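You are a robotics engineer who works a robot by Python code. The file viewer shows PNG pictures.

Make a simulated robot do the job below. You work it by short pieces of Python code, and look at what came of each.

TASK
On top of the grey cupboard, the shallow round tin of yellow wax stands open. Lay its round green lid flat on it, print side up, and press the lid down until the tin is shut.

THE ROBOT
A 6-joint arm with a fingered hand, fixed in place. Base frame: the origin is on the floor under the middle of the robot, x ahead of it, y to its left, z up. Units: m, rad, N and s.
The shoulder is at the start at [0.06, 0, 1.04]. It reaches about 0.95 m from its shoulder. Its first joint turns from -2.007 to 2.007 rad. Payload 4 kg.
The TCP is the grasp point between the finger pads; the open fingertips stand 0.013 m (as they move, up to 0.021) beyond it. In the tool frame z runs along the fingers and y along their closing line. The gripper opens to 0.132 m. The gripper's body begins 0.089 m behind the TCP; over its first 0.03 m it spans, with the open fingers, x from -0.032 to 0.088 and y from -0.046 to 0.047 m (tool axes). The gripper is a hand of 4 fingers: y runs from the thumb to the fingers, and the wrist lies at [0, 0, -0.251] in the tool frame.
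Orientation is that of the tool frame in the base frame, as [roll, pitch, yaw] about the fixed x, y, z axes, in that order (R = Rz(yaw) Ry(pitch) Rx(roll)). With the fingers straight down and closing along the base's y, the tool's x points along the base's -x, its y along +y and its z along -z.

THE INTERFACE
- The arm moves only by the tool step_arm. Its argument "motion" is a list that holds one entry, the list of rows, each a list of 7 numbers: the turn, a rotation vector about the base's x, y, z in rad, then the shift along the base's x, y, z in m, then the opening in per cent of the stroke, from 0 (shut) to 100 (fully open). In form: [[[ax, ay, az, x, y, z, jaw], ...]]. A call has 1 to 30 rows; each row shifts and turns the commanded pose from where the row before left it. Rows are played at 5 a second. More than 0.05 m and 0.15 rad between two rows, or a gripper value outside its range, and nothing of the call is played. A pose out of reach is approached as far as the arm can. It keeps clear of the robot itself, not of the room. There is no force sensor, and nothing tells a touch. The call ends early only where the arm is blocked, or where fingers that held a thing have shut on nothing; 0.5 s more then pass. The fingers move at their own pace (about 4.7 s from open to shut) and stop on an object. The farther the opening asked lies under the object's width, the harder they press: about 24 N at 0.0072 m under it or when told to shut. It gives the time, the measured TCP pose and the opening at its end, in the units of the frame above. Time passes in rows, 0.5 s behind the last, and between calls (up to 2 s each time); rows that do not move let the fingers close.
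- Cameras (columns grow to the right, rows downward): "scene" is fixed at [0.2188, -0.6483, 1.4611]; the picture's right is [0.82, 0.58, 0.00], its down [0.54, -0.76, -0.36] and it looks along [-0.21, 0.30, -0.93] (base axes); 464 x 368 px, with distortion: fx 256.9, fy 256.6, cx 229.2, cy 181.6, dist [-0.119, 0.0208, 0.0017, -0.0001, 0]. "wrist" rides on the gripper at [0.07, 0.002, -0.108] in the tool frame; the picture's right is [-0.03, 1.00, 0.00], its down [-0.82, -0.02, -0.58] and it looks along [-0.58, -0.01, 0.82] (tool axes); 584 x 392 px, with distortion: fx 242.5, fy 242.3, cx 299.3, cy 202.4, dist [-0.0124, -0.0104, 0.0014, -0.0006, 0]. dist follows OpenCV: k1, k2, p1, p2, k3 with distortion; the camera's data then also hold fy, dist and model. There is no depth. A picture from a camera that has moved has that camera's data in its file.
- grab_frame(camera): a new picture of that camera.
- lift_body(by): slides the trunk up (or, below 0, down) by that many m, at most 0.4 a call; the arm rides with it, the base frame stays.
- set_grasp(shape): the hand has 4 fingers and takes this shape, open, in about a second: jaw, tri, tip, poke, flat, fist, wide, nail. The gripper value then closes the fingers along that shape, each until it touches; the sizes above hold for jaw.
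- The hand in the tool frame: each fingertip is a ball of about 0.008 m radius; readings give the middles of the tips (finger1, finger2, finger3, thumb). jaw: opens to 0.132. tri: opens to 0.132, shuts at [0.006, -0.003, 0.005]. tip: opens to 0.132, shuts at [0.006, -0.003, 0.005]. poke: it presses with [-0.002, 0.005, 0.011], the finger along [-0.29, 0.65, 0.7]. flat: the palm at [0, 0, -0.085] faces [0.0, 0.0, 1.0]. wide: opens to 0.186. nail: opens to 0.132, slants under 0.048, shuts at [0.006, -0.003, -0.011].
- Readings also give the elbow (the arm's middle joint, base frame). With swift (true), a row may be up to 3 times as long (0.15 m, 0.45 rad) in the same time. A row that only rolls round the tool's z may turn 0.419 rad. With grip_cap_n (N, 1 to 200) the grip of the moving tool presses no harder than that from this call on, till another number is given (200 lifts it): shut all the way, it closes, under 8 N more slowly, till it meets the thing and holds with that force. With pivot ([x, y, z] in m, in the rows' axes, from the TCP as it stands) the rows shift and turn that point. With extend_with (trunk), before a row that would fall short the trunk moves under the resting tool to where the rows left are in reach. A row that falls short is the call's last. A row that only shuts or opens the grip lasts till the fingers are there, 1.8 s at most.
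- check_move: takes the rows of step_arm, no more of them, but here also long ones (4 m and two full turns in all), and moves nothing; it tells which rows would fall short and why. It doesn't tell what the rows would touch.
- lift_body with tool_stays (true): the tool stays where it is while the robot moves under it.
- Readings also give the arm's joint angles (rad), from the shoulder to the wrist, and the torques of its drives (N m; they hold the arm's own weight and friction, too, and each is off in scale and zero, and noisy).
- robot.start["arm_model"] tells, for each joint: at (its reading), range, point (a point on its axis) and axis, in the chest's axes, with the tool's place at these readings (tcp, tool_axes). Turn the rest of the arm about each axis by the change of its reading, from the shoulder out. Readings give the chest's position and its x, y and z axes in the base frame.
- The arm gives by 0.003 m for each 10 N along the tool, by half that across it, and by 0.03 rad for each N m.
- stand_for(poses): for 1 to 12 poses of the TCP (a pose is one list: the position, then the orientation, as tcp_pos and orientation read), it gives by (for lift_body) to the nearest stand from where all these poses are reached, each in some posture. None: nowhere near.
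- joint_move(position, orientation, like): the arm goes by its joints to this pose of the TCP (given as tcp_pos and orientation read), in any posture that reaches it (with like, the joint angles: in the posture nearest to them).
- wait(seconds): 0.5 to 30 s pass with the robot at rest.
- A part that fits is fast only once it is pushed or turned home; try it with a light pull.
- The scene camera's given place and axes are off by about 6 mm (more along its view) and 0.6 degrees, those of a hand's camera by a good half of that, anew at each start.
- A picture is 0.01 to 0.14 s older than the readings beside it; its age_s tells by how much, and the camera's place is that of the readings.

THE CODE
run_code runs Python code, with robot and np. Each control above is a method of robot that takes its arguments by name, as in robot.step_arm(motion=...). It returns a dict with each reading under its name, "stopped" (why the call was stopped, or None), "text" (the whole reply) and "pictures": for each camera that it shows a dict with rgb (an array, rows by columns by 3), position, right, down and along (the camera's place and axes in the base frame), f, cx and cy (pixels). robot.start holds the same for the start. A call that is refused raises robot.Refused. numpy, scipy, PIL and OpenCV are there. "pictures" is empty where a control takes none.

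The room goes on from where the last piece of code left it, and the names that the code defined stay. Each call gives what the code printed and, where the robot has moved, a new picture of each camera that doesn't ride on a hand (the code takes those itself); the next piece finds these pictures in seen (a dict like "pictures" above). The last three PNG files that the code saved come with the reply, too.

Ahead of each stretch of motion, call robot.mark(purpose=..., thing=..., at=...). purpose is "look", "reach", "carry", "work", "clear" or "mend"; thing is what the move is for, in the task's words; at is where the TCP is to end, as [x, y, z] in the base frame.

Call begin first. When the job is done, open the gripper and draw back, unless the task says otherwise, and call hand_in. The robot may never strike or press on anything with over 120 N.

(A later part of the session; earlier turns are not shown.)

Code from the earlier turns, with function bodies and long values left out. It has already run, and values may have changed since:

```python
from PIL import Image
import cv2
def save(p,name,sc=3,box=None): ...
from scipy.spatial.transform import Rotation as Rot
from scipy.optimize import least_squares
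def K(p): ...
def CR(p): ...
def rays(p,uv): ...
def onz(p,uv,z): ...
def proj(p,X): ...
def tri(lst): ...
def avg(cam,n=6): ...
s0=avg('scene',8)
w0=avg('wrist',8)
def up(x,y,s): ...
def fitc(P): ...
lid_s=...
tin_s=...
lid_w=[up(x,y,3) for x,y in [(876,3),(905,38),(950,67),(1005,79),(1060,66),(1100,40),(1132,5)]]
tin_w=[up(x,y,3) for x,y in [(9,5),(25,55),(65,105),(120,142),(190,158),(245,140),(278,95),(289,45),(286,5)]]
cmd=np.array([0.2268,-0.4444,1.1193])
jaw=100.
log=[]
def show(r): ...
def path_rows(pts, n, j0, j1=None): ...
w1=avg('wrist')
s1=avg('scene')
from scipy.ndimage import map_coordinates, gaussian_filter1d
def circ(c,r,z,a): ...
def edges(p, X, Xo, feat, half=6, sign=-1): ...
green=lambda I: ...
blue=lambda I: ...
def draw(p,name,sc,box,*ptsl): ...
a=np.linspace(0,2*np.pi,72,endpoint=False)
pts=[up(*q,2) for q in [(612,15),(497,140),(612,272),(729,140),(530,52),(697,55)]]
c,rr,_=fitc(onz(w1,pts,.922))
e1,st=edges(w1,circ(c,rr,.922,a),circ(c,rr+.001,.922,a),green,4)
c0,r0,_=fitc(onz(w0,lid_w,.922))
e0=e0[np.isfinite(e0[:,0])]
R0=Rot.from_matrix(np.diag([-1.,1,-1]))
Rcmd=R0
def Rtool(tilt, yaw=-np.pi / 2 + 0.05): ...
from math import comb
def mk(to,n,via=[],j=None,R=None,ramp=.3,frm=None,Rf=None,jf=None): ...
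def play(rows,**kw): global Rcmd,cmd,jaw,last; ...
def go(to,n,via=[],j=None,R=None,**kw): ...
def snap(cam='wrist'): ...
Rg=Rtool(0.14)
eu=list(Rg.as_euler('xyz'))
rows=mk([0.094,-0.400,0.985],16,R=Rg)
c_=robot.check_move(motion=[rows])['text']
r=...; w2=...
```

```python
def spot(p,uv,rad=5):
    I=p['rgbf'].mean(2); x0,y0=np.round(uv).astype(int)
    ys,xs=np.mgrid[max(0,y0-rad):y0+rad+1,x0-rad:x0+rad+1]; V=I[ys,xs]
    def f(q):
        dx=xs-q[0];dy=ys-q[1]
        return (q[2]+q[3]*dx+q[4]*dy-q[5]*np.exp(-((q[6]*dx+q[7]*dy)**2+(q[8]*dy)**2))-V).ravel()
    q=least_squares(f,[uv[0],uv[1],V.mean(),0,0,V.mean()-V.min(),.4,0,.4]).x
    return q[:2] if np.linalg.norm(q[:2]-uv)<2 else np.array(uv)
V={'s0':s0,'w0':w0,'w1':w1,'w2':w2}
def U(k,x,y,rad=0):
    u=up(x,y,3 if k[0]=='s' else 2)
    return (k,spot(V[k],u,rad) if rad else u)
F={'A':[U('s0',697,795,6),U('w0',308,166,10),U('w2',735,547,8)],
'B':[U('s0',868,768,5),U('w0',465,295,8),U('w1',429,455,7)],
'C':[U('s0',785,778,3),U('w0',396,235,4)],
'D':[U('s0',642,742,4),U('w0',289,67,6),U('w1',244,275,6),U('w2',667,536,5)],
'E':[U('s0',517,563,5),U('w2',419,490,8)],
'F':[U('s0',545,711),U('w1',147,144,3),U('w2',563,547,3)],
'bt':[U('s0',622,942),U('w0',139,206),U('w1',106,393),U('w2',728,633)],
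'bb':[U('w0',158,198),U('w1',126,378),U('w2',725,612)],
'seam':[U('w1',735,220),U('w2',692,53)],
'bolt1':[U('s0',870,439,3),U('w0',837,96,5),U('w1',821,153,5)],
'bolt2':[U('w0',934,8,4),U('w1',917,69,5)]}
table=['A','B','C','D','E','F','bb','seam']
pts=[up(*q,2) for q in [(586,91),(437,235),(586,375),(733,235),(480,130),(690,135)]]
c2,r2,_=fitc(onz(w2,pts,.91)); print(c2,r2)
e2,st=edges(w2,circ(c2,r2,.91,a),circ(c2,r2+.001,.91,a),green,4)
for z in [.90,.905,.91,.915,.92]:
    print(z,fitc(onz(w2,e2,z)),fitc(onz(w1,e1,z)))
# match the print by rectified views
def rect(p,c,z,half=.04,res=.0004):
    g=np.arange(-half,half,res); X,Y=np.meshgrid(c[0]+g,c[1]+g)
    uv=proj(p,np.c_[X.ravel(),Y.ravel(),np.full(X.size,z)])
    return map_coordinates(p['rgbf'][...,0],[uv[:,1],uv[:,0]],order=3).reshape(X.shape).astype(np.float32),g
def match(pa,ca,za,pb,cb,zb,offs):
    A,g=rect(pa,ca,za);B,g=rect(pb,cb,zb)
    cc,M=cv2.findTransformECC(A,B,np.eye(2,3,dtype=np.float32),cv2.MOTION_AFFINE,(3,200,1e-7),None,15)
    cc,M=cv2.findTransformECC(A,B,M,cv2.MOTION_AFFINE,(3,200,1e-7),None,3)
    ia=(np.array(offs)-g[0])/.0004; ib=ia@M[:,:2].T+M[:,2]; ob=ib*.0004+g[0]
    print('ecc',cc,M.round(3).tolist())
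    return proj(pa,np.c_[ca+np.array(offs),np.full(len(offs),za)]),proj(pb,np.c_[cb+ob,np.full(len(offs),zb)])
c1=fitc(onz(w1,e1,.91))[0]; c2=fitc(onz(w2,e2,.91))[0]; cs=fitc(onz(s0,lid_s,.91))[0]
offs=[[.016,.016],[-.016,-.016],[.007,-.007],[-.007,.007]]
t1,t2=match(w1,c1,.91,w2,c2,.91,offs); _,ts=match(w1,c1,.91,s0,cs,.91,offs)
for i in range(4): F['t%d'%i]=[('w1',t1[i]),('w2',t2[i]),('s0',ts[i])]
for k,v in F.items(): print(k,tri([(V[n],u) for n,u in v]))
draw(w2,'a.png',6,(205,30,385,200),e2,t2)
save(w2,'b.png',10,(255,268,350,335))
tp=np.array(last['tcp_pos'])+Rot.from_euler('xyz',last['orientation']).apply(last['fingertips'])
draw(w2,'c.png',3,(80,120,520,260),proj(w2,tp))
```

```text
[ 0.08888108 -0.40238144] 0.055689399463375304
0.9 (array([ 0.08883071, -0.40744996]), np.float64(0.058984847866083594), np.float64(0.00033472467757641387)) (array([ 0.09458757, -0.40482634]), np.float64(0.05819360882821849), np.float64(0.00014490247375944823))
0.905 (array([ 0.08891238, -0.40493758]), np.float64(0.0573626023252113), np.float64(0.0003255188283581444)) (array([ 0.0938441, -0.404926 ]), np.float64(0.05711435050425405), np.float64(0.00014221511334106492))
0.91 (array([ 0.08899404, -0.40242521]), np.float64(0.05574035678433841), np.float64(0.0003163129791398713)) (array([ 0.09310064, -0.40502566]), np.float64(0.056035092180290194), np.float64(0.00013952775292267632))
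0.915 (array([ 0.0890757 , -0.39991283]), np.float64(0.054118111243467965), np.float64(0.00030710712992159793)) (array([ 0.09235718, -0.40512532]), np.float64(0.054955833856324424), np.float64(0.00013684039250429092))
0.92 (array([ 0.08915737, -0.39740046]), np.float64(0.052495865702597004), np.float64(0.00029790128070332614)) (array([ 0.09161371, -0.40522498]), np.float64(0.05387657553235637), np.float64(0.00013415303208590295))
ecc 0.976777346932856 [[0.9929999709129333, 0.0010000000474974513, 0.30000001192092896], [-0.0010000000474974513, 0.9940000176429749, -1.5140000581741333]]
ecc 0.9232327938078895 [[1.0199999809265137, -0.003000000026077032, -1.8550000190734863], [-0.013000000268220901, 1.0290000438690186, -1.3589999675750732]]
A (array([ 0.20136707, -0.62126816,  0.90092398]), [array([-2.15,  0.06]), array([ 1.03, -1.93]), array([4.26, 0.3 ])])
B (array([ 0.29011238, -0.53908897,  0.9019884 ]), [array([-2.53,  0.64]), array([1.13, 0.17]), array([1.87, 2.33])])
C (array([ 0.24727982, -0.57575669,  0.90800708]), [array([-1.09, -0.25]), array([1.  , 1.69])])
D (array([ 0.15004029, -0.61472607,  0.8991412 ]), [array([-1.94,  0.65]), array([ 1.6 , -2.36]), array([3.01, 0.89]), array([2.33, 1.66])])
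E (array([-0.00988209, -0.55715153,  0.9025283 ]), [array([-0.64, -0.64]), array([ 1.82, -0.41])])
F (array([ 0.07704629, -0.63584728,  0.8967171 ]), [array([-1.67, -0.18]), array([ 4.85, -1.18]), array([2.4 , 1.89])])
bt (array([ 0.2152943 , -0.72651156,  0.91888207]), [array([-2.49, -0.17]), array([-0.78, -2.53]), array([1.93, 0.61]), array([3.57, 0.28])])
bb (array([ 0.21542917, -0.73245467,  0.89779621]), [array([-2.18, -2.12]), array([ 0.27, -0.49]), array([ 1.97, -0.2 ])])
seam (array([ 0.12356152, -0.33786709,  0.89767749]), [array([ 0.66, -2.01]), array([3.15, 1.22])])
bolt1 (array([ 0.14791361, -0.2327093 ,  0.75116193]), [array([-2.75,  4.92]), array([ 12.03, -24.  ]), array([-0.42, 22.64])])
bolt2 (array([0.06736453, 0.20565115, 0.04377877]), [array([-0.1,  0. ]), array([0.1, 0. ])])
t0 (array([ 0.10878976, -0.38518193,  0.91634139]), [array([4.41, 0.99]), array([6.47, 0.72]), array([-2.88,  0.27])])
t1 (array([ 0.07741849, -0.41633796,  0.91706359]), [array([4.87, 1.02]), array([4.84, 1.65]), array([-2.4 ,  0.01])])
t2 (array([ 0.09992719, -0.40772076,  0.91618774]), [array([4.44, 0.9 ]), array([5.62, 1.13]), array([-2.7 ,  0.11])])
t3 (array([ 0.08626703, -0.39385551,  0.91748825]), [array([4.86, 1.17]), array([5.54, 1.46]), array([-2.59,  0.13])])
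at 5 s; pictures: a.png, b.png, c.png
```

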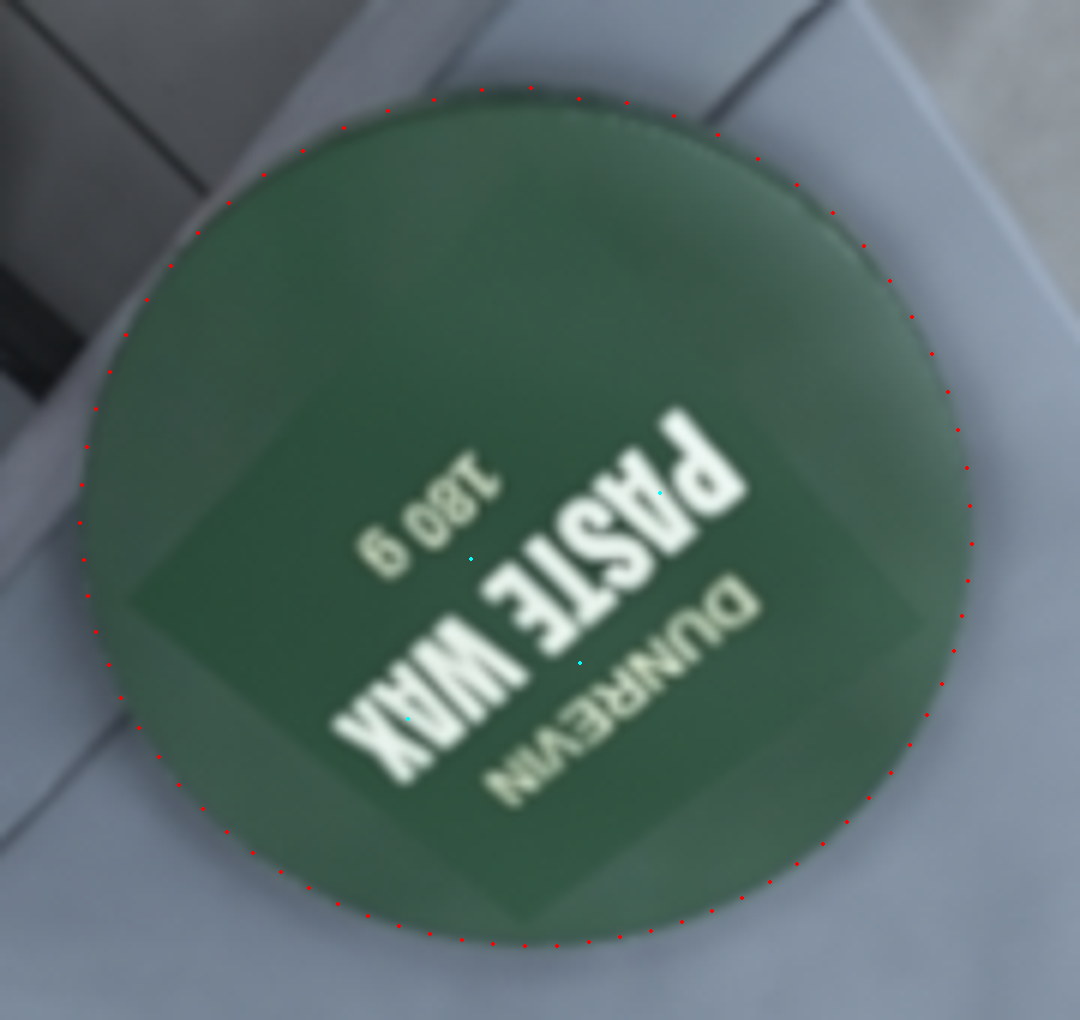

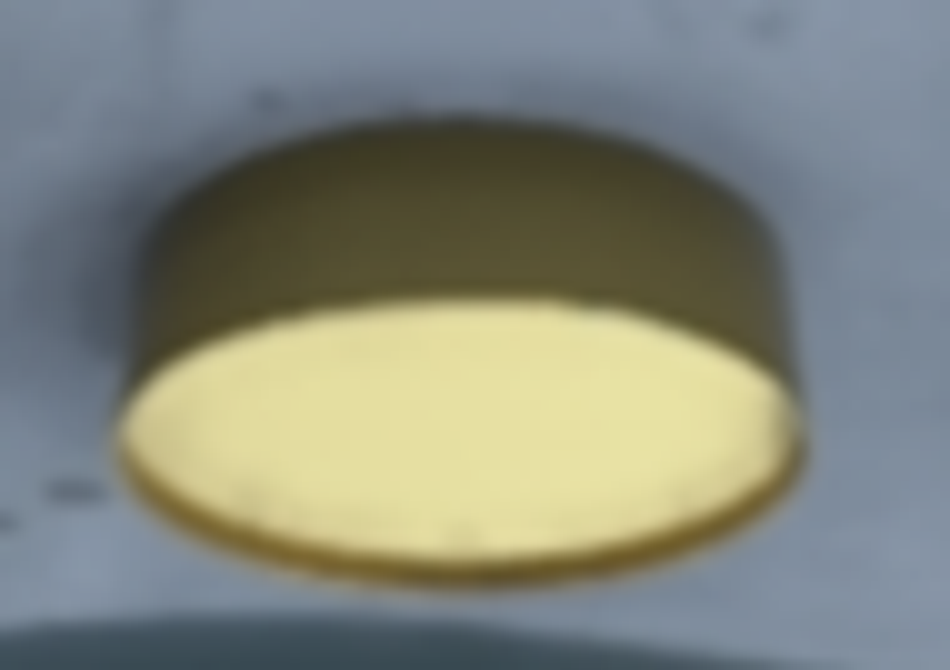

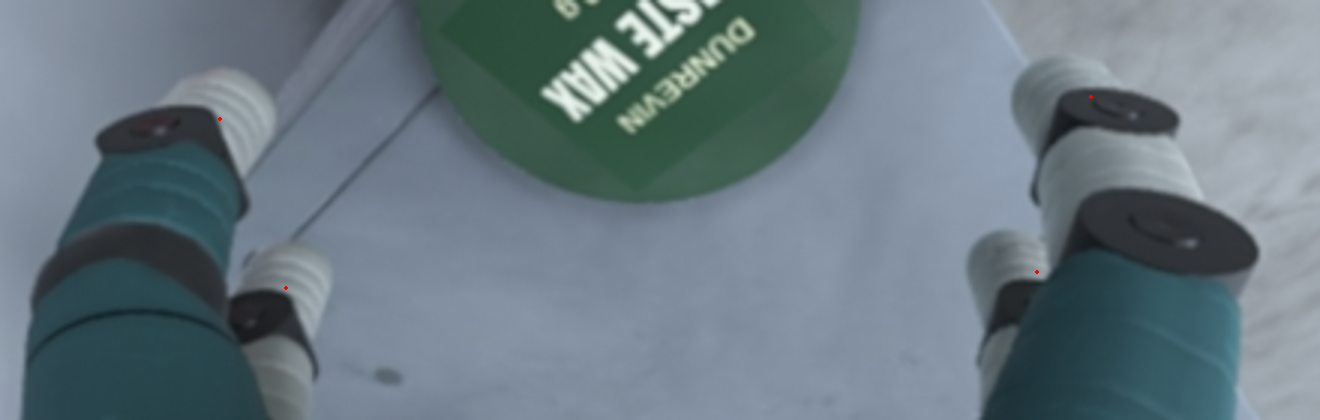

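```python
F['bolt1']=F['bolt1'][1:]
O=lambda L,s,o:np.array([up(x,y,s)+o for x,y in L])
TIP=[('w2',3,O([(195,76),(222,68),(250,77),(270,98),(276,120)],3,[80,120])),
('w2',2,O([(270,248),(295,241),(318,248),(331,268),(331,288)],3,[80,120])),
('w2',0,O([(1012,100),(1020,75),(1042,59),(1070,55),(1098,63)],3,[80,120])),
('w2',1,O([(967,265),(978,241),(1000,230),(1025,233)],3,[80,120]))]
tin_w2=O([(118,430),(160,378),(250,328),(350,305),(470,296),(600,307),(700,340),(770,385),(808,440),(770,515),(680,562),(580,584),(470,592),(350,582),(240,552),(150,498)],10,[255,268])
tinb_w2=O([(200,190),(290,143),(380,121),(460,116),(560,124),(660,152),(740,197)],10,[255,268])
tin_w1=O([(5,113),(40,128),(80,163),(115,202),(138,243),(145,280),(130,311),(90,321),(45,314),(5,293)],2,[0,0])
tinb_w1=O([(110,134),(145,170),(170,212),(179,250)],2,[0,0])
m2=~((np.sin(a)>0.55))
C={'lid':[('w0',e0),('w1',e1),('w2',e2[m2]),('s0',np.array(lid_s))],
   'tin':[('w0',np.array(tin_w)),('w1',tin_w1),('w2',tin_w2),('s0',np.array(tin_s))],
   'tinb':[('w2',tinb_w2),('w1',tinb_w1),('w0',O([(335,30),(332,60),(333,5)],3,[0,0]))]}
def cam_of(k,P):
    p=V[k]; q=dict(p)
    if k[0]=='s':
        d=P['scene']; M=Rot.from_rotvec(d[3:]).as_matrix()@CR(p); pos=p['position']+d[:3]
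    else:
        Rt=Rot.from_euler('xyz',p['r']['orientation']); t=np.array(p['r']['tcp_pos'])
        d=P['mount']; e=P.get('v'+k,np.zeros(6))
        Rn=Rot.from_rotvec(e[3:])*Rt
        M=(Rn*Rot.from_rotvec(d[3:])).as_matrix()@Mm; pos=t+e[:3]+Rn.apply(pm+d[:3]); q['Rt']=Rn; q['t']=t+e[:3]
    q['position']=pos; q['right'],q['down'],q['along']=M.T; return q
for p in (w0,w1,w2):
    Rt=Rot.from_euler('xyz',p['r']['orientation']); pm=Rt.inv().apply(p['position']-p['r']['tcp_pos']); Mm=Rt.inv().as_matrix()@CR(p); print(pm.round(4),Rot.from_matrix(Mm).as_rotvec().round(4))
Mm=Rot.from_matrix([Rot.from_euler('xyz',p['r']['orientation']).inv().as_matrix()@CR(p) for p in (w0,w1,w2)]).mean().as_matrix()
def circres(p,uv,c,r,z):
    X=onz(p,uv,z); d=X[:,:2]-c; an=np.arctan2(d[:,1],d[:,0])
    u=proj(p,circ(c,r,z,an)); t=proj(p,circ(c,r,z,an+.01))-u; t/=np.linalg.norm(t,axis=1)[:,None]
    return (uv-u)[:,0]*t[:,1]-(uv-u)[:,1]*t[:,0]
def BA(usetips=True,extra=None,P0x={}):
    P0={'scene':np.zeros(6),'mount':np.zeros(6),'zt':np.array([.897]),'lid':np.array([.09,-.404,.91,.055]),'tin':np.array([.105,-.695,.93,.054]),'tr':np.array([.008])}
    P0.update(P0x)
    for k in V:
        if k[0]=='w': P0['v'+k]=np.zeros(6)
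    for k,v in F.items(): P0['p'+k]=tri([(V[n],u) for n,u in v])[0][:2 if k in table or k[0]=='t' else 3]
    keys=list(P0); idx=np.cumsum([0]+[len(P0[k]) for k in keys])
    un=lambda x:{k:x[idx[i]:idx[i+1]] for i,k in enumerate(keys)}
    def f(x,verb=False):
        P=un(x); cams={k:cam_of(k,P) for k in V}; R={}
        R['scene']=P['scene']/[.005,.005,.008,.008,.008,.008]; R['mount']=P['mount']/([.003]*3+[.005]*3); R['tr']=(P['tr']-.008)/.0005
        for k in V:
            if k[0]=='w': R['v'+k]=P['v'+k]/([.0006]*3+[.0015]*3)
        for k,v in F.items():
            X=P['p'+k]
            if k in table: X=np.r_[X,P['zt']]
            elif k[0]=='t': X=np.r_[X,P['lid'][2]]
            sg=.8 if k in('bt','bb','seam','F','D') else .25
            R[k]=np.concatenate([(proj(cams[n],X)[0]-u)/sg for n,u in v])
        for k,v in C.items():
            q=P[k[:3]]; z=P['zt'][0] if k[3:]=='b' else q[2]
            for n,uv in v: R[k+n]=circres(cams[n],uv,q[:2],q[3],z)/(.5*max(1,np.sqrt(len(uv)/12)))
        if usetips:
            for n,i,uv in TIP:
                c=cams[n]; X=c['t']+c['Rt'].apply(V[n]['r']['fingertips'][i])-c['position']; d=rays(c,uv)
                R['tip%s%d'%(n,i)]=(np.linalg.norm(np.cross(d,X),axis=1)-P['tr'][0])/.0008
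        if extra: R.update(extra(P,cams))
        if verb: print({k:round(float(np.sqrt(np.mean(v**2))),1) for k,v in R.items()})
        return np.concatenate(list(R.values()))
    sol=least_squares(f,np.concatenate([P0[k] for k in keys]),x_scale=.001,loss='soft_l1',f_scale=2)
    f(sol.x,True); P=un(sol.x); S=un(np.sqrt(np.diag(np.linalg.pinv(sol.jac.T@sol.jac))))
    for k in keys:
        if k[0]!='p': print(k,P[k].round(4),'+-',S[k].round(4))
    return P
np.set_printoptions(suppress=True,linewidth=160)
Pn=BA(False); P=BA(True)
```

```text
[ 0.0694  0.0022 -0.1081] [-0.4769 -0.4921  1.5396]
[ 0.07    0.0018 -0.1077] [-0.4769 -0.4924  1.5402]
[ 0.0695  0.0022 -0.1084] [-0.4779 -0.4913  1.5393]
{'scene': 0.6, 'mount': 0.6, 'tr': 0.0, 'vw0': 0.6, 'vw1': 0.9, 'vw2': 0.4, 'A': 0.3, 'B': 0.5, 'C': 0.4, 'D': 1.3, 'E': 0.9, 'F': 2.2, 'bt': 0.3, 'bb': 0.1, 'seam': 0.3, 'bolt1': 0.1, 'bolt2': 0.0, 't0': 0.3, 't1': 0.2, 't2': 0.2, 't3': 0.3, 'lidw0': 0.2, 'lidw1': 0.2, 'lidw2': 0.3, 'lids0': 0.5, 'tinw0': 1.2, 'tinw1': 2.1, 'tinw2': 0.7, 'tins0': 1.0, 'tinbw2': 1.2, 'tinbw1': 0.7, 'tinbw0': 1.5}
scene [-0.002  -0.0044 -0.0056 -0.0031  0.0045  0.0063] +- [0.003  0.0032 0.0036 0.0049 0.0051 0.004 ]
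mount [ 0.0024  0.0022 -0.0009 -0.0011  0.0046 -0.0014] +- [0.0008 0.0009 0.0029 0.0022 0.0024 0.0039]
zt [0.8955] +- [0.0034]
lid [ 0.091  -0.4015  0.9062  0.0568] +- [0.0008 0.0007 0.0033 0.0004]
tin [ 0.1065 -0.6972  0.9236  0.0541] +- [0.0014 0.0021 0.0033 0.0004]
tr [0.008] +- [0.0005]
vw0 [-0.0004 -0.      0.0008 -0.0002  0.0008  0.0001] +- [0.0006 0.0005 0.0007 0.0011 0.0015 0.0011]
vw1 [ 0.0003  0.     -0.0011  0.001  -0.0014 -0.0004] +- [0.0005 0.0005 0.0005 0.0012 0.0016 0.0011]
vw2 [0.0001 0.0001 0.0002 0.0009 0.0008 0.0003] +- [0.0006 0.0006 0.0006 0.0015 0.0015 0.0011]
{'scene': 0.7, 'mount': 1.0, 'tr': 0.2, 'vw0': 0.6, 'vw1': 0.9, 'vw2': 0.4, 'A': 0.3, 'B': 0.5, 'C': 0.4, 'D': 1.3, 'E': 0.9, 'F': 2.2, 'bt': 0.3, 'bb': 0.1, 'seam': 0.3, 'bolt1': 0.1, 'bolt2': 0.0, 't0': 0.3, 't1': 0.2, 't2': 0.2, 't3': 0.3, 'lidw0': 0.2, 'lidw1': 0.2, 'lidw2': 0.3, 'lids0': 0.5, 'tinw0': 1.2, 'tinw1': 2.1, 'tinw2': 0.7, 'tins0': 1.0, 'tinbw2': 1.2, 'tinbw1': 0.7, 'tinbw0': 1.5, 'tipw23': 0.4, 'tipw22': 0.6, 'tipw20': 0.4, 'tipw21': 0.4}
scene [-0.0011 -0.0047 -0.0008 -0.0027  0.0042  0.0093] +- [0.0029 0.003  0.0024 0.0049 0.0051 0.0032]
mount [ 0.002   0.0019 -0.0055 -0.0012  0.0048 -0.0045] +- [0.0005 0.0005 0.0008 0.0021 0.0022 0.0029]
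zt [0.8998] +- [0.0016]
lid [ 0.0912 -0.4017  0.9104  0.0569] +- [0.0005 0.0005 0.0014 0.0003]
tin [ 0.1076 -0.6976  0.9279  0.0541] +- [0.001  0.0017 0.0015 0.0003]
tr [0.0081] +- [0.0004]
vw0 [-0.0004  0.0001  0.0008 -0.      0.0008 -0.0001] +- [0.0005 0.0005 0.0006 0.0011 0.0015 0.0011]
vw1 [ 0.0001  0.     -0.0011  0.0011 -0.0012 -0.0004] +- [0.0005 0.0004 0.0005 0.0012 0.0015 0.0011]
vw2 [ 0.0003 -0.0001  0.0001  0.0008  0.0007  0.0003] +- [0.0005 0.0005 0.0005 0.0015 0.0014 0.0011]
at 5 s; pictures: none, as the robot has not moved
```

```python
for tl in (0,.04,.08,.11,.14,.18,.22,.3):
    eu=[float(v) for v in Rtool(tl).as_euler('xyz')]
    t=robot.stand_for(poses=[[0.108,-.698,0.95]+eu,[0.108,-.698,0.93]+eu])['text']
    rv=(Rtool(tl)*Rcmd.inv()).as_rotvec()
    print(tl,t)
    for z in (.93,.83,.80):
        print('   ',z,robot.check_move(motion=[[[*map(float,rv),*map(float,np.array([.108,-.698,z])-cmd),100]]])['text'].split('\n')[0][:170])
```

```text
0 by: None
    0.93 would fall short: row 1 (row 1: the arm is stretched; short by 0.018 m and 0.0 rad; no clear posture reaches the last pose from here; it does with the tool turned by [-0.
    0.83 would fall short: row 1 (row 1: the arm is stretched; short by 0.006 m and 0.0 rad; no clear posture reaches the last pose from here; it does with the tool turned by [-0.
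    0.8 would fall short: row 1 (row 1: the arm is stretched; short by 0.006 m and 0.0 rad; no clear posture reaches the last pose from here; it does with the tool turned by [-0.
0.04 by: None
    0.93 would fall short: row 1 (row 1: the arm is stretched; short by 0.009 m and 0.0 rad; the last pose is in reach with the trunk moved by 0.05 m; with extend_with the robot l
    0.83 every row is in reach
    0.8 every row is in reach
0.08 by: None
    0.93 every row is in reach
    0.83 every row is in reach
    0.8 every row is in reach
0.11 by: None
    0.93 every row is in reach
    0.83 every row is in reach
    0.8 every row is in reach
0.14 by: None
    0.93 every row is in reach
    0.83 every row is in reach
    0.8 every row is in reach
0.18 by: 0.1
    0.93 every row is in reach
    0.83 every row is in reach
    0.8 every row is in reach
0.22 by: 0.1
    0.93 every row is in reach
    0.83 every row is in reach
    0.8 every row is in reach
0.3 by: 0.1
    0.93 every row is in reach
    0.83 every row is in reach
    0.8 every row is in reach
at 5 s; pictures: scene
```

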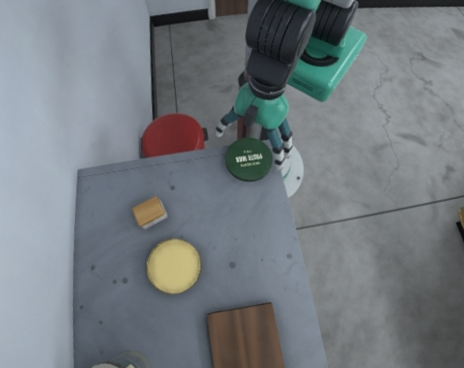

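```python
Rg=Rtool(0.07)
robot.mark(purpose='reach',thing='green lid',at=[0.0912,-0.4011,0.917])
r=go([0.0912,-0.4011,0.934],6,R=Rg,j=90)
w3=snap(); s3=snap('scene'); V['w3']=w3
save(w3,'w3.png',2); save(s3,'b.png',8,(200,100,310,200))
cw=cam_of('w3',P); L=P['lid']
draw(w3,'a.png',3,(80,50,520,300),proj(cw,circ(L[:2],L[3],L[2],a)),proj(cw,cw['t']+cw['Rt'].apply(r['fingertips'])))
```

```text
cmd [ 0.0912 -0.4011  0.934 ] [3.142 0.07  1.621]
{'time_s': 7.1, 'tcp_pos': [0.0896, -0.4004, 0.9337], 'orientation': [3.139, 0.07, 1.624], 'finger_gap': 0.1165, 'stopped': None}
tips [[0.0179, 0.0672, 0.0051], [-0.018, 0.0668, 0.0052], [-0.0177, -0.0666, 0.0049], [0.0185, -0.0669, 0.0047]]
q [1.497, 0.346, 0.0, 2.119, 0.002, 0.607, -1.55] tau [-0.05, -12.25, -0.66, -5.53, 0.01, -0.02, 0.07] chest [-0.0001, -0.0003, 1.0407]
at 7 s; pictures: scene, w3.png, b.png, a.png
```

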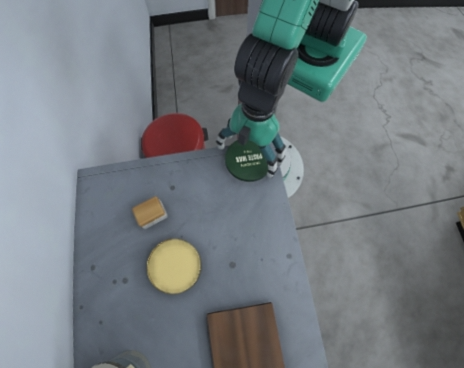

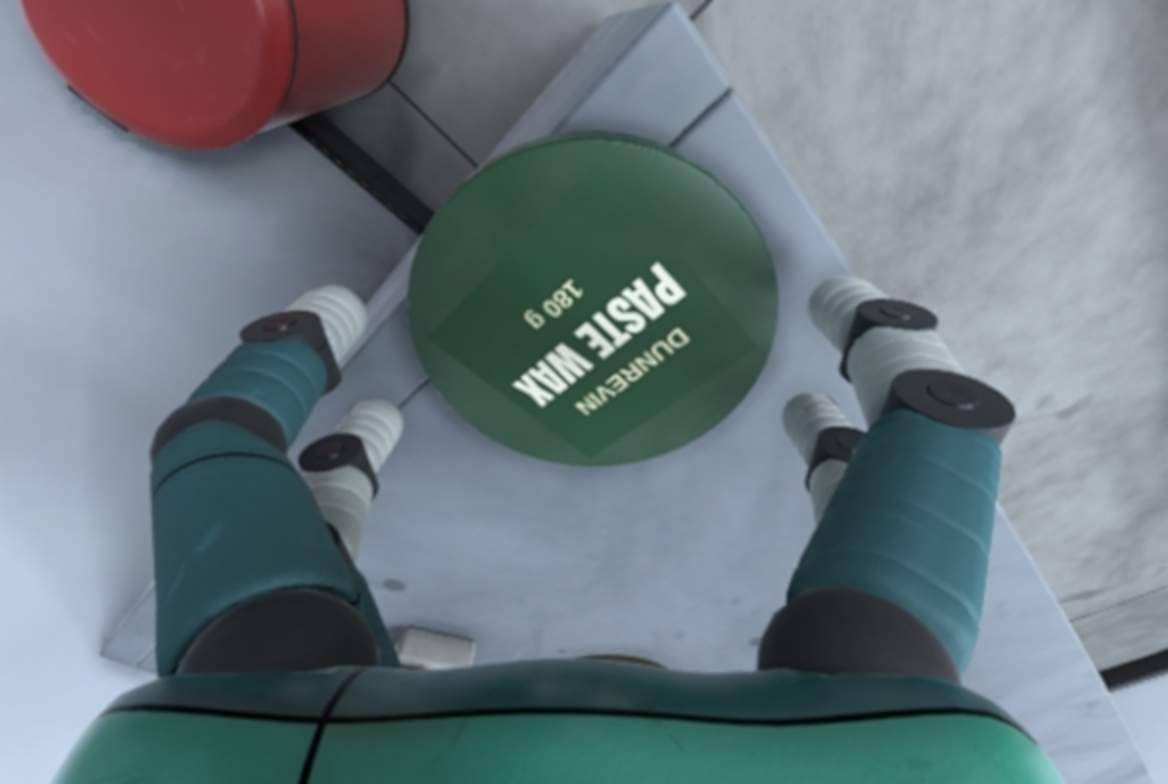

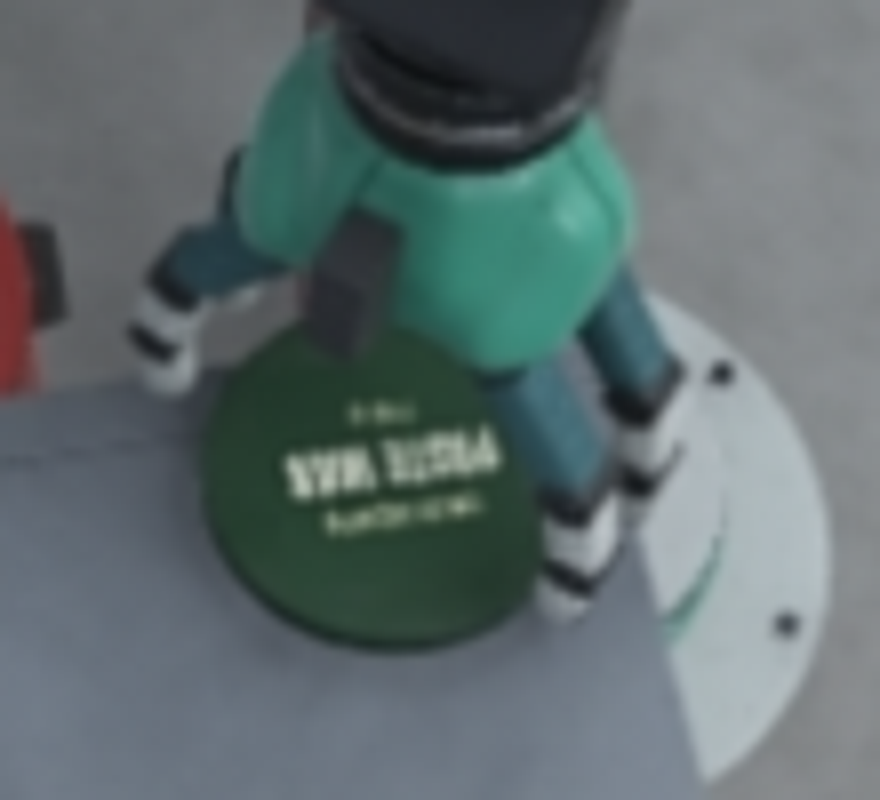

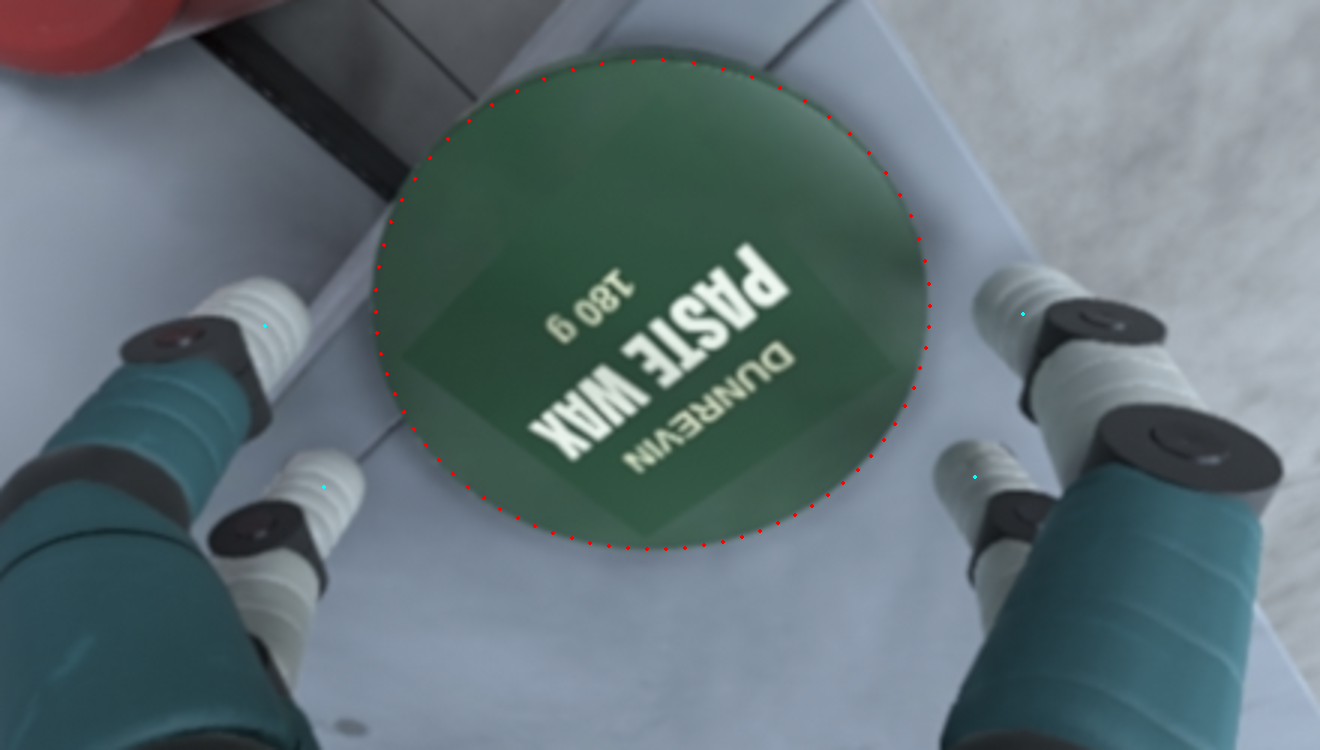

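```python
e3,st=edges(cw,circ(L[:2],L[3],L[2],a),circ(L[:2],L[3]+.001,L[2],a),green,3)
C['lid'].append(('w3',e3[np.sin(a)<0.5]))
t1_,t3=match(w1,c1,.91,cw,L[:2],L[2],offs)
for i in range(4): F['t%d'%i].append(('w3',t3[i]))
F['E'].append(U('w3',393,584,9)); F['seam'].append(U('w3',732,89))
F['F']=[F['F'][0],F['F'][2]]
C['lidb']=[('w3',O([(590,50),(620,46),(660,44),(700,47),(735,55)],3,[80,50]))]
TIP+= [('w3',3,O([(230,285),(260,277),(290,286),(307,305),(312,330)],3,[80,50])),
('w3',2,O([(300,455),(325,449),(350,457),(364,477),(363,500)],3,[80,50])),
('w3',0,O([(974,315),(977,288),(995,269),(1022,262),(1050,268)],3,[80,50])),
('w3',1,O([(934,478),(938,457),(953,443),(975,438),(997,443)],3,[80,50]))]
Pn=BA(False);P=BA(True)
cs_=cam_of('s0',P); cs_['rgb']=s3['rgb']; cw=cam_of('w3',P); L=P['lid']
T=cw['t']+cw['Rt'].apply(last['fingertips']); print(T, np.linalg.norm(T[:,:2]-L[:2],axis=1)-L[3]-.008)
draw(cs_,'b.png',10,(205,115,300,195),proj(cs_,T),proj(cs_,circ(L[:2],L[3],L[2],a)),proj(cs_,circ(L[:2],L[3],P['zt'][0],a)))
draw(cw,'a.png',8,(230,55,370,110),proj(cw,circ(L[:2],L[3],L[2],a)),proj(cw,circ(L[:2],L[3],P['zt'][0],a)))
```

```text
ecc 0.968650953292461 [[1.0210000276565552, -0.004999999888241291, -3.3259999752044678], [0.007000000216066837, 1.0219999551773071, -3.927999973297119]]
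{'scene': 0.7, 'mount': 0.7, 'tr': 0.0, 'vw0': 0.6, 'vw1': 0.9, 'vw2': 0.5, 'vw3': 0.2, 'A': 0.2, 'B': 0.5, 'C': 0.4, 'D': 1.2, 'E': 0.7, 'F': 2.5, 'bt': 0.3, 'bb': 0.1, 'seam': 0.3, 'bolt1': 0.1, 'bolt2': 0.0, 't0': 0.4, 't1': 0.3, 't2': 0.3, 't3': 0.4, 'lidw0': 0.2, 'lidw1': 0.3, 'lidw2': 0.2, 'lids0': 0.5, 'lidw3': 0.2, 'tinw0': 1.2, 'tinw1': 2.2, 'tinw2': 0.7, 'tins0': 1.0, 'tinbw2': 1.2, 'tinbw1': 0.7, 'tinbw0': 1.5, 'lidbw3': 0.9}
scene [-0.0024 -0.0051 -0.0061 -0.001   0.0039  0.0065] +- [0.003  0.003  0.0035 0.0048 0.005  0.004 ]
mount [ 0.002   0.0022 -0.001  -0.0023  0.006  -0.0011] +- [0.0007 0.0008 0.0028 0.002  0.0022 0.0039]
zt [0.8954] +- [0.0031]
lid [ 0.091  -0.401   0.9067  0.0568] +- [0.0007 0.0006 0.0031 0.0003]
tin [ 0.1065 -0.6967  0.9234  0.054 ] +- [0.0014 0.0018 0.0031 0.0003]
tr [0.008] +- [0.0005]
vw0 [-0.0004  0.      0.0008 -0.0002  0.0007  0.0001] +- [0.0005 0.0005 0.0007 0.0011 0.0014 0.0011]
vw1 [ 0.0003 -0.     -0.0011  0.0012 -0.0015 -0.0003] +- [0.0005 0.0005 0.0005 0.0012 0.0016 0.0011]
vw2 [-0.0001  0.0001  0.0002  0.0013  0.0012  0.0006] +- [0.0004 0.0004 0.0004 0.0015 0.0015 0.001 ]
vw3 [ 0.0002 -0.0001 -0.     -0.0002 -0.0003 -0.0005] +- [0.0004 0.0004 0.0005 0.0014 0.0014 0.0013]
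{'scene': 0.7, 'mount': 1.0, 'tr': 0.2, 'vw0': 0.7, 'vw1': 0.9, 'vw2': 0.5, 'vw3': 0.3, 'A': 0.2, 'B': 0.5, 'C': 0.4, 'D': 1.2, 'E': 0.7, 'F': 2.5, 'bt': 0.3, 'bb': 0.2, 'seam': 0.3, 'bolt1': 0.1, 'bolt2': 0.0, 't0': 0.4, 't1': 0.3, 't2': 0.3, 't3': 0.4, 'lidw0': 0.3, 'lidw1': 0.3, 'lidw2': 0.2, 'lids0': 0.6, 'lidw3': 0.2, 'tinw0': 1.2, 'tinw1': 2.2, 'tinw2': 0.7, 'tins0': 1.0, 'tinbw2': 1.2, 'tinbw1': 0.7, 'tinbw0': 1.5, 'lidbw3': 0.9, 'tipw23': 0.3, 'tipw22': 0.7, 'tipw20': 0.6, 'tipw21': 0.5, 'tipw33': 0.3, 'tipw32': 0.2, 'tipw30': 0.8, 'tipw31': 0.3}
scene [-0.0017 -0.0055 -0.0014 -0.0004  0.0039  0.0088] +- [0.0029 0.0029 0.0022 0.0048 0.005  0.0028]
mount [ 0.0016  0.0019 -0.0056 -0.0024  0.0066 -0.0036] +- [0.0004 0.0005 0.0007 0.002  0.0019 0.0025]
zt [0.8996] +- [0.0012]
lid [ 0.0911 -0.4011  0.911   0.0568] +- [0.0004 0.0004 0.001  0.0002]
tin [ 0.1073 -0.6972  0.9277  0.054 ] +- [0.0008 0.0015 0.0011 0.0003]
tr [0.0081] +- [0.0003]
vw0 [-0.0004  0.0002  0.0008  0.      0.0008  0.    ] +- [0.0005 0.0005 0.0006 0.0011 0.0014 0.0011]
vw1 [ 0.     -0.     -0.001   0.0013 -0.0012 -0.0004] +- [0.0004 0.0004 0.0005 0.0012 0.0015 0.0011]
vw2 [ 0.     -0.0001  0.0002  0.0011  0.001   0.0006] +- [0.0004 0.0004 0.0004 0.0014 0.0015 0.001 ]
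vw3 [ 0.0004 -0.     -0.0001 -0.0002 -0.0003 -0.0005] +- [0.0004 0.0004 0.0005 0.0014 0.0014 0.0013]
[[ 0.15617824 -0.37937606  0.92743729]
 [ 0.15766398 -0.41516605  0.92985582]
 [ 0.02443306 -0.42189287  0.92975412]
 [ 0.02223189 -0.38583402  0.9274123 ]] [0.00382217 0.00322476 0.00493761 0.00566611]
at 7 s; pictures: b.png, a.png
```

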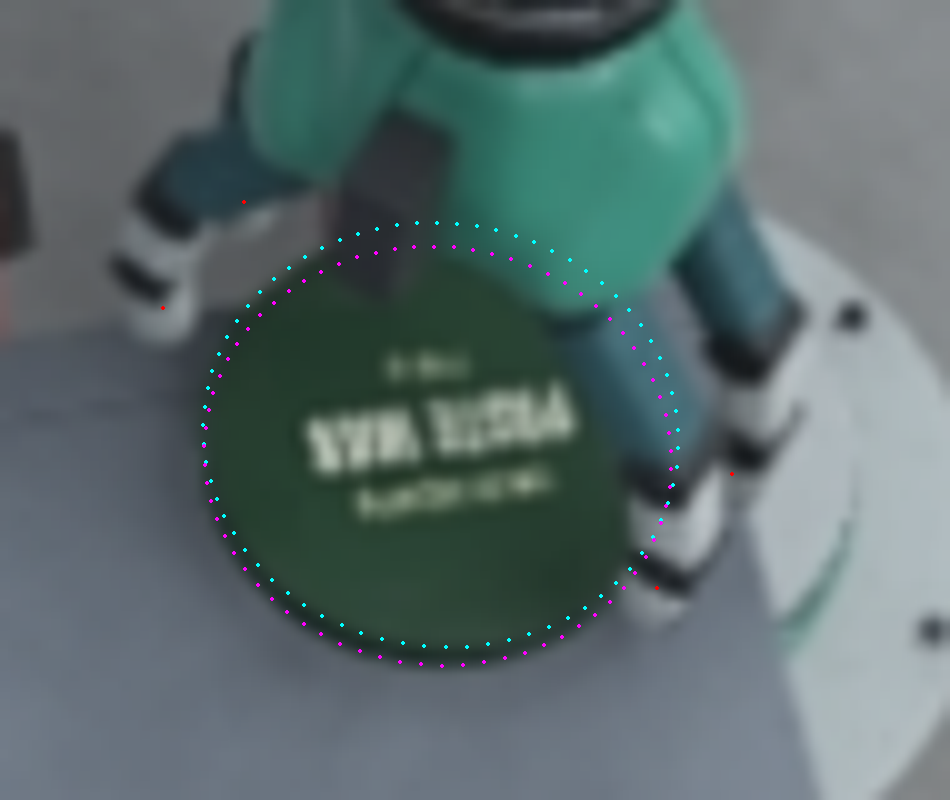

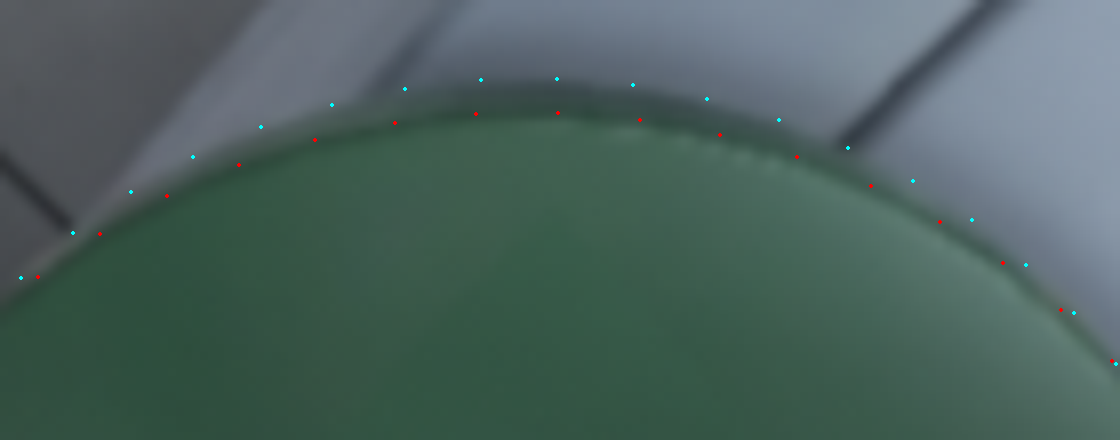

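```python
Rg=Rtool(0.055)
robot.mark(purpose='reach',thing='green lid',at=[0.0917,-0.4012,0.9133])
r=go([0.0917,-0.4012,0.9133],5,R=Rg)
w4=snap(); V['w4']=w4; cw=cam_of('w4',P)
draw(cw,'a.png',3,(80,50,520,300),proj(cw,circ(L[:2],L[3],L[2],a)),proj(cw,cw['t']+cw['Rt'].apply(r['fingertips'])))
e4,st=edges(cw,circ(L[:2],L[3],L[2],a),circ(L[:2],L[3]+.001,L[2],a),green,3)
m=(np.sin(a)<-0.5)|(abs(np.sin(a))<.1)
for z in (.909,.910,.911,.912,.913): print(z,fitc(onz(cw,e4[m],z)))
```

```text
cmd [ 0.0917 -0.4012  0.9133] [-3.142  0.055  1.621]
{'time_s': 8.6, 'tcp_pos': [0.0917, -0.4016, 0.9139], 'orientation': [3.137, 0.058, 1.621], 'finger_gap': 0.1179, 'stopped': None}
tips [[0.0179, 0.0672, 0.0051], [-0.018, 0.0668, 0.0052], [-0.0177, -0.0666, 0.0049], [0.0174, -0.0682, 0.0052]]
q [1.497, 0.389, 0.0, 2.131, 0.009, 0.564, -1.555] tau [-0.42, -12.42, -0.7, -5.24, 0.19, 0.12, 0.05] chest [-0.0001, -0.0003, 1.0407]
0.909 (array([ 0.09187847, -0.40386327]), np.float64(0.05793296790355346), np.float64(7.618714324709257e-05))
0.91 (array([ 0.09187476, -0.4031658 ]), np.float64(0.05742744186309952), np.float64(7.55223303391171e-05))
0.911 (array([ 0.09187105, -0.40246834]), np.float64(0.05692191582263953), np.float64(7.48575174311447e-05))
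0.912 (array([ 0.09186734, -0.40177087]), np.float64(0.056416389782183426), np.float64(7.419270452316798e-05))
0.913 (array([ 0.09186364, -0.40107341]), np.float64(0.0559108637417261), np.float64(7.352789161520097e-05))
at 9 s; pictures: scene, a.png
```

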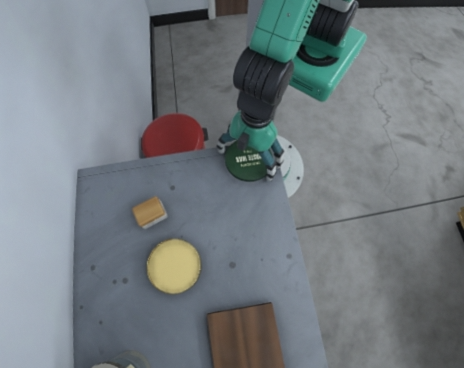

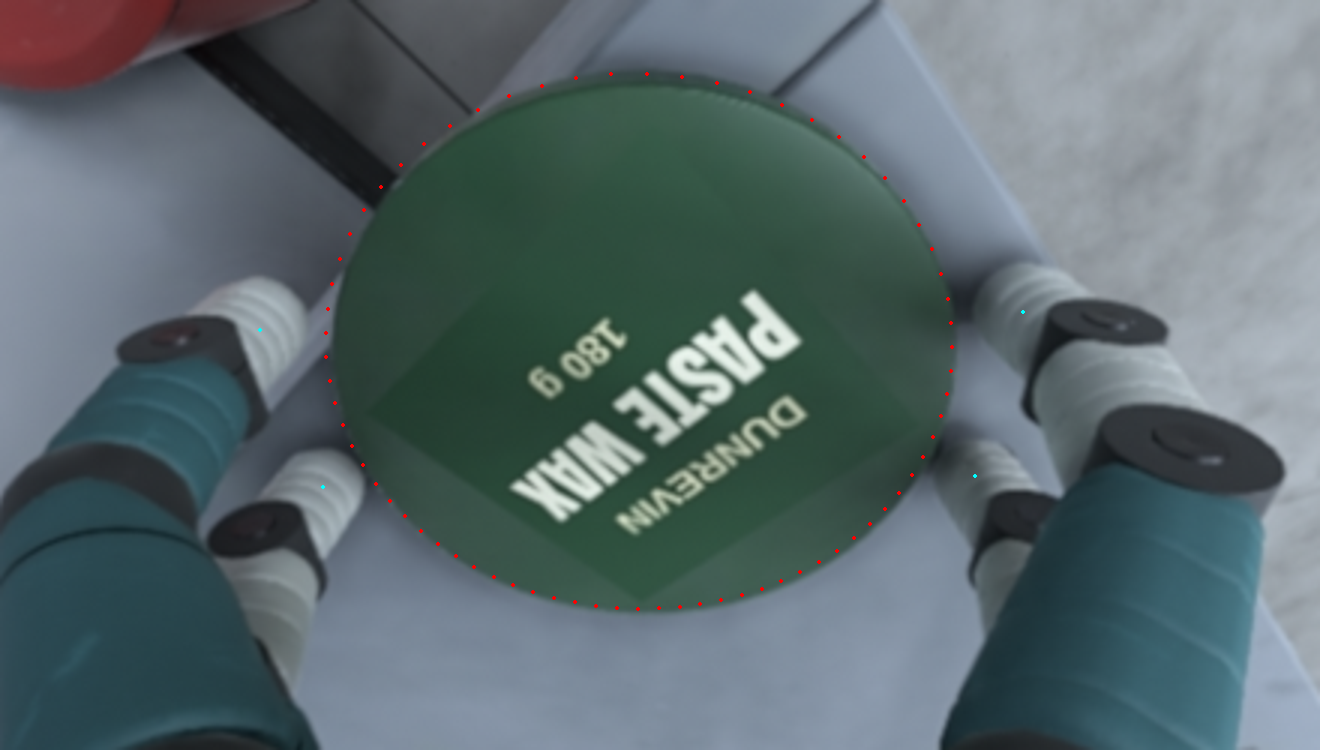

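```python
robot.mark(purpose='reach',thing='green lid',at=[0.0917,-0.4012,0.9133])
r=play([[0,0,0,0,0,0,72.],[0,0,0,0,0,0,72.]],grip_cap_n=12)
print(r['text'][:200])
w5=snap(); cw=dict(cam_of('w4',P)); V['w5']=w5; cw=cam_of('w5',P)
draw(cw,'a.png',3,(80,50,520,300),proj(cw,circ(L[:2],L[3],L[2],a)),proj(cw,cw['t']+cw['Rt'].apply(r['fingertips'])))
```

```text
cmd [ 0.0917 -0.4012  0.9133] [-3.142  0.055  1.621]
{'time_s': 9.5, 'tcp_pos': [0.0917, -0.3997, 0.9146], 'orientation': [3.138, 0.052, 1.619], 'finger_gap': 0.1105, 'stopped': None}
tips [[0.0176, 0.0623, 0.006], [-0.0182, 0.061, 0.0068], [-0.0179, -0.0607, 0.0065], [0.0194, -0.059, 0.0076]]
q [1.494, 0.389, 0.0, 2.126, 0.005, 0.576, -1.548] tau [0.48, -11.77, -0.63, -4.67, -0.27, 0.07, -0.02] chest [-0.0001, -0.0003, 1.0407]
time_s: 9.5
tcp_pos: [0.0917, -0.3997, 0.9146]
orientation: [3.138, 0.052, 1.619]
finger_gap: 0.1105
shape: jaw
fingertips: [[0.0176, 0.0623, 0.006], [-0.0182, 0.061, 0.0068], [-0.0179, -0.0607, 0.006
at 10 s; pictures: scene, a.png
```

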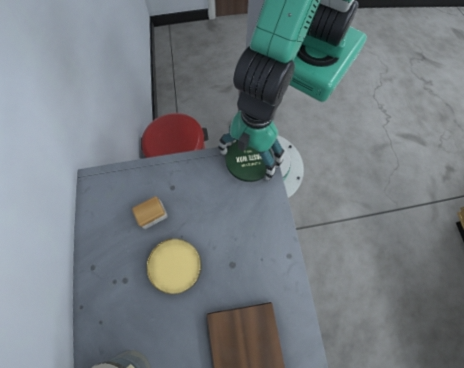

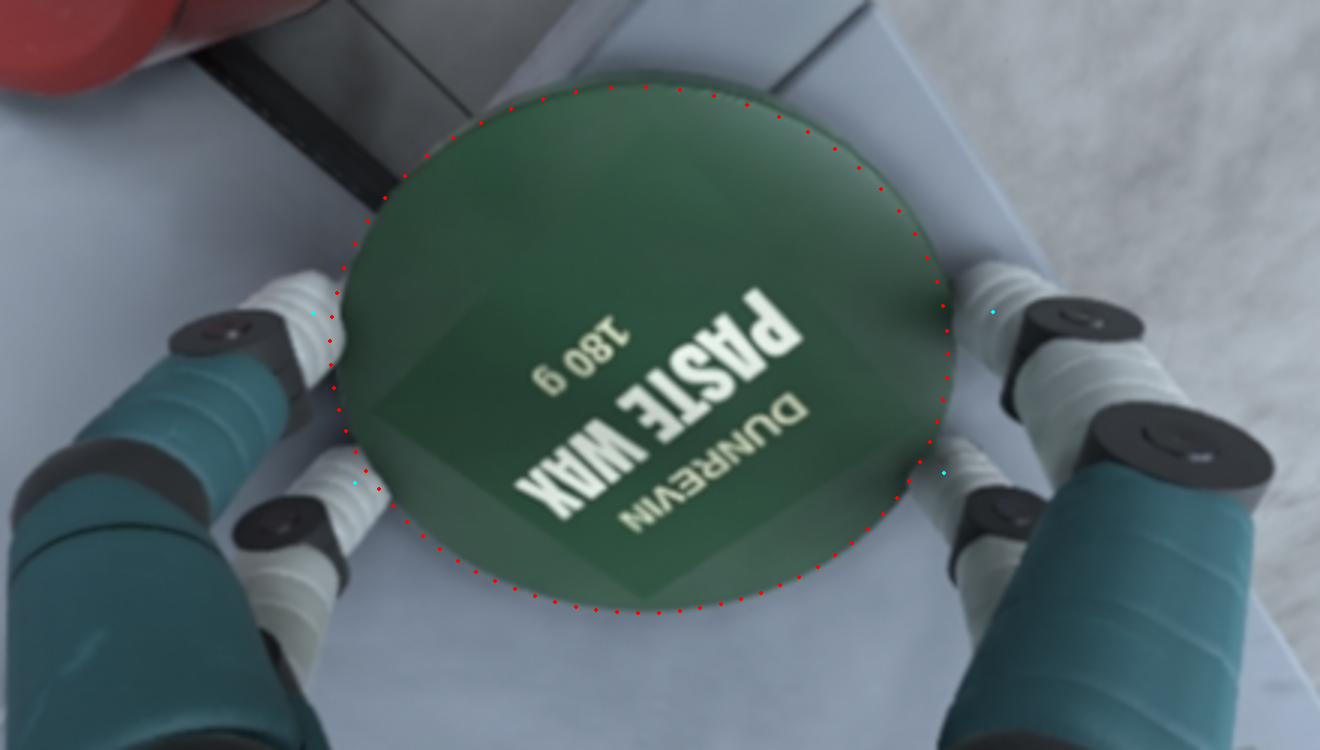

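```python
robot.mark(purpose='carry',thing='green lid',at=[0.0917,-0.4012,1.028])
r=robot.lift_body(by=0.115); last=r; cmd=cmd+[0,0,.115]; show(r)
w6=snap(); V['w6']=w6; save(w6,'w6.png',2)
rows=mk([0.104,-0.60,0.995],10); print(robot.check_move(motion=[rows+mk([0.1073,-0.697,0.96],6,frm=np.array([0.104,-0.60,0.995]))+[[0,0,0,0,0,-.035,72]]])['text'])
```

```text
{'time_s': 11.6, 'tcp_pos': [0.0907, -0.4006, 1.0272], 'orientation': [-3.138, 0.053, 1.621], 'finger_gap': 0.11, 'stopped': None}
tips [[0.0186, 0.0608, 0.0057], [-0.0182, 0.061, 0.0068], [-0.0179, -0.0607, 0.0065], [0.0194, -0.059, 0.0076]]
q [1.492, 0.393, 0.0, 2.129, -0.009, 0.567, -1.536] tau [-0.16, -13.67, -0.64, -5.98, 0.04, 0.1, 0.06] chest [-0.0001, 0.0002, 1.1551]
every row is in reach
fingertips at the last pose, as now bent (base frame): [[0.167, -0.676, 0.918], [0.168, -0.712, 0.919], [0.047, -0.718, 0.919], [0.047, -0.681, 0.917]]
at 12 s; pictures: scene, w6.png
```

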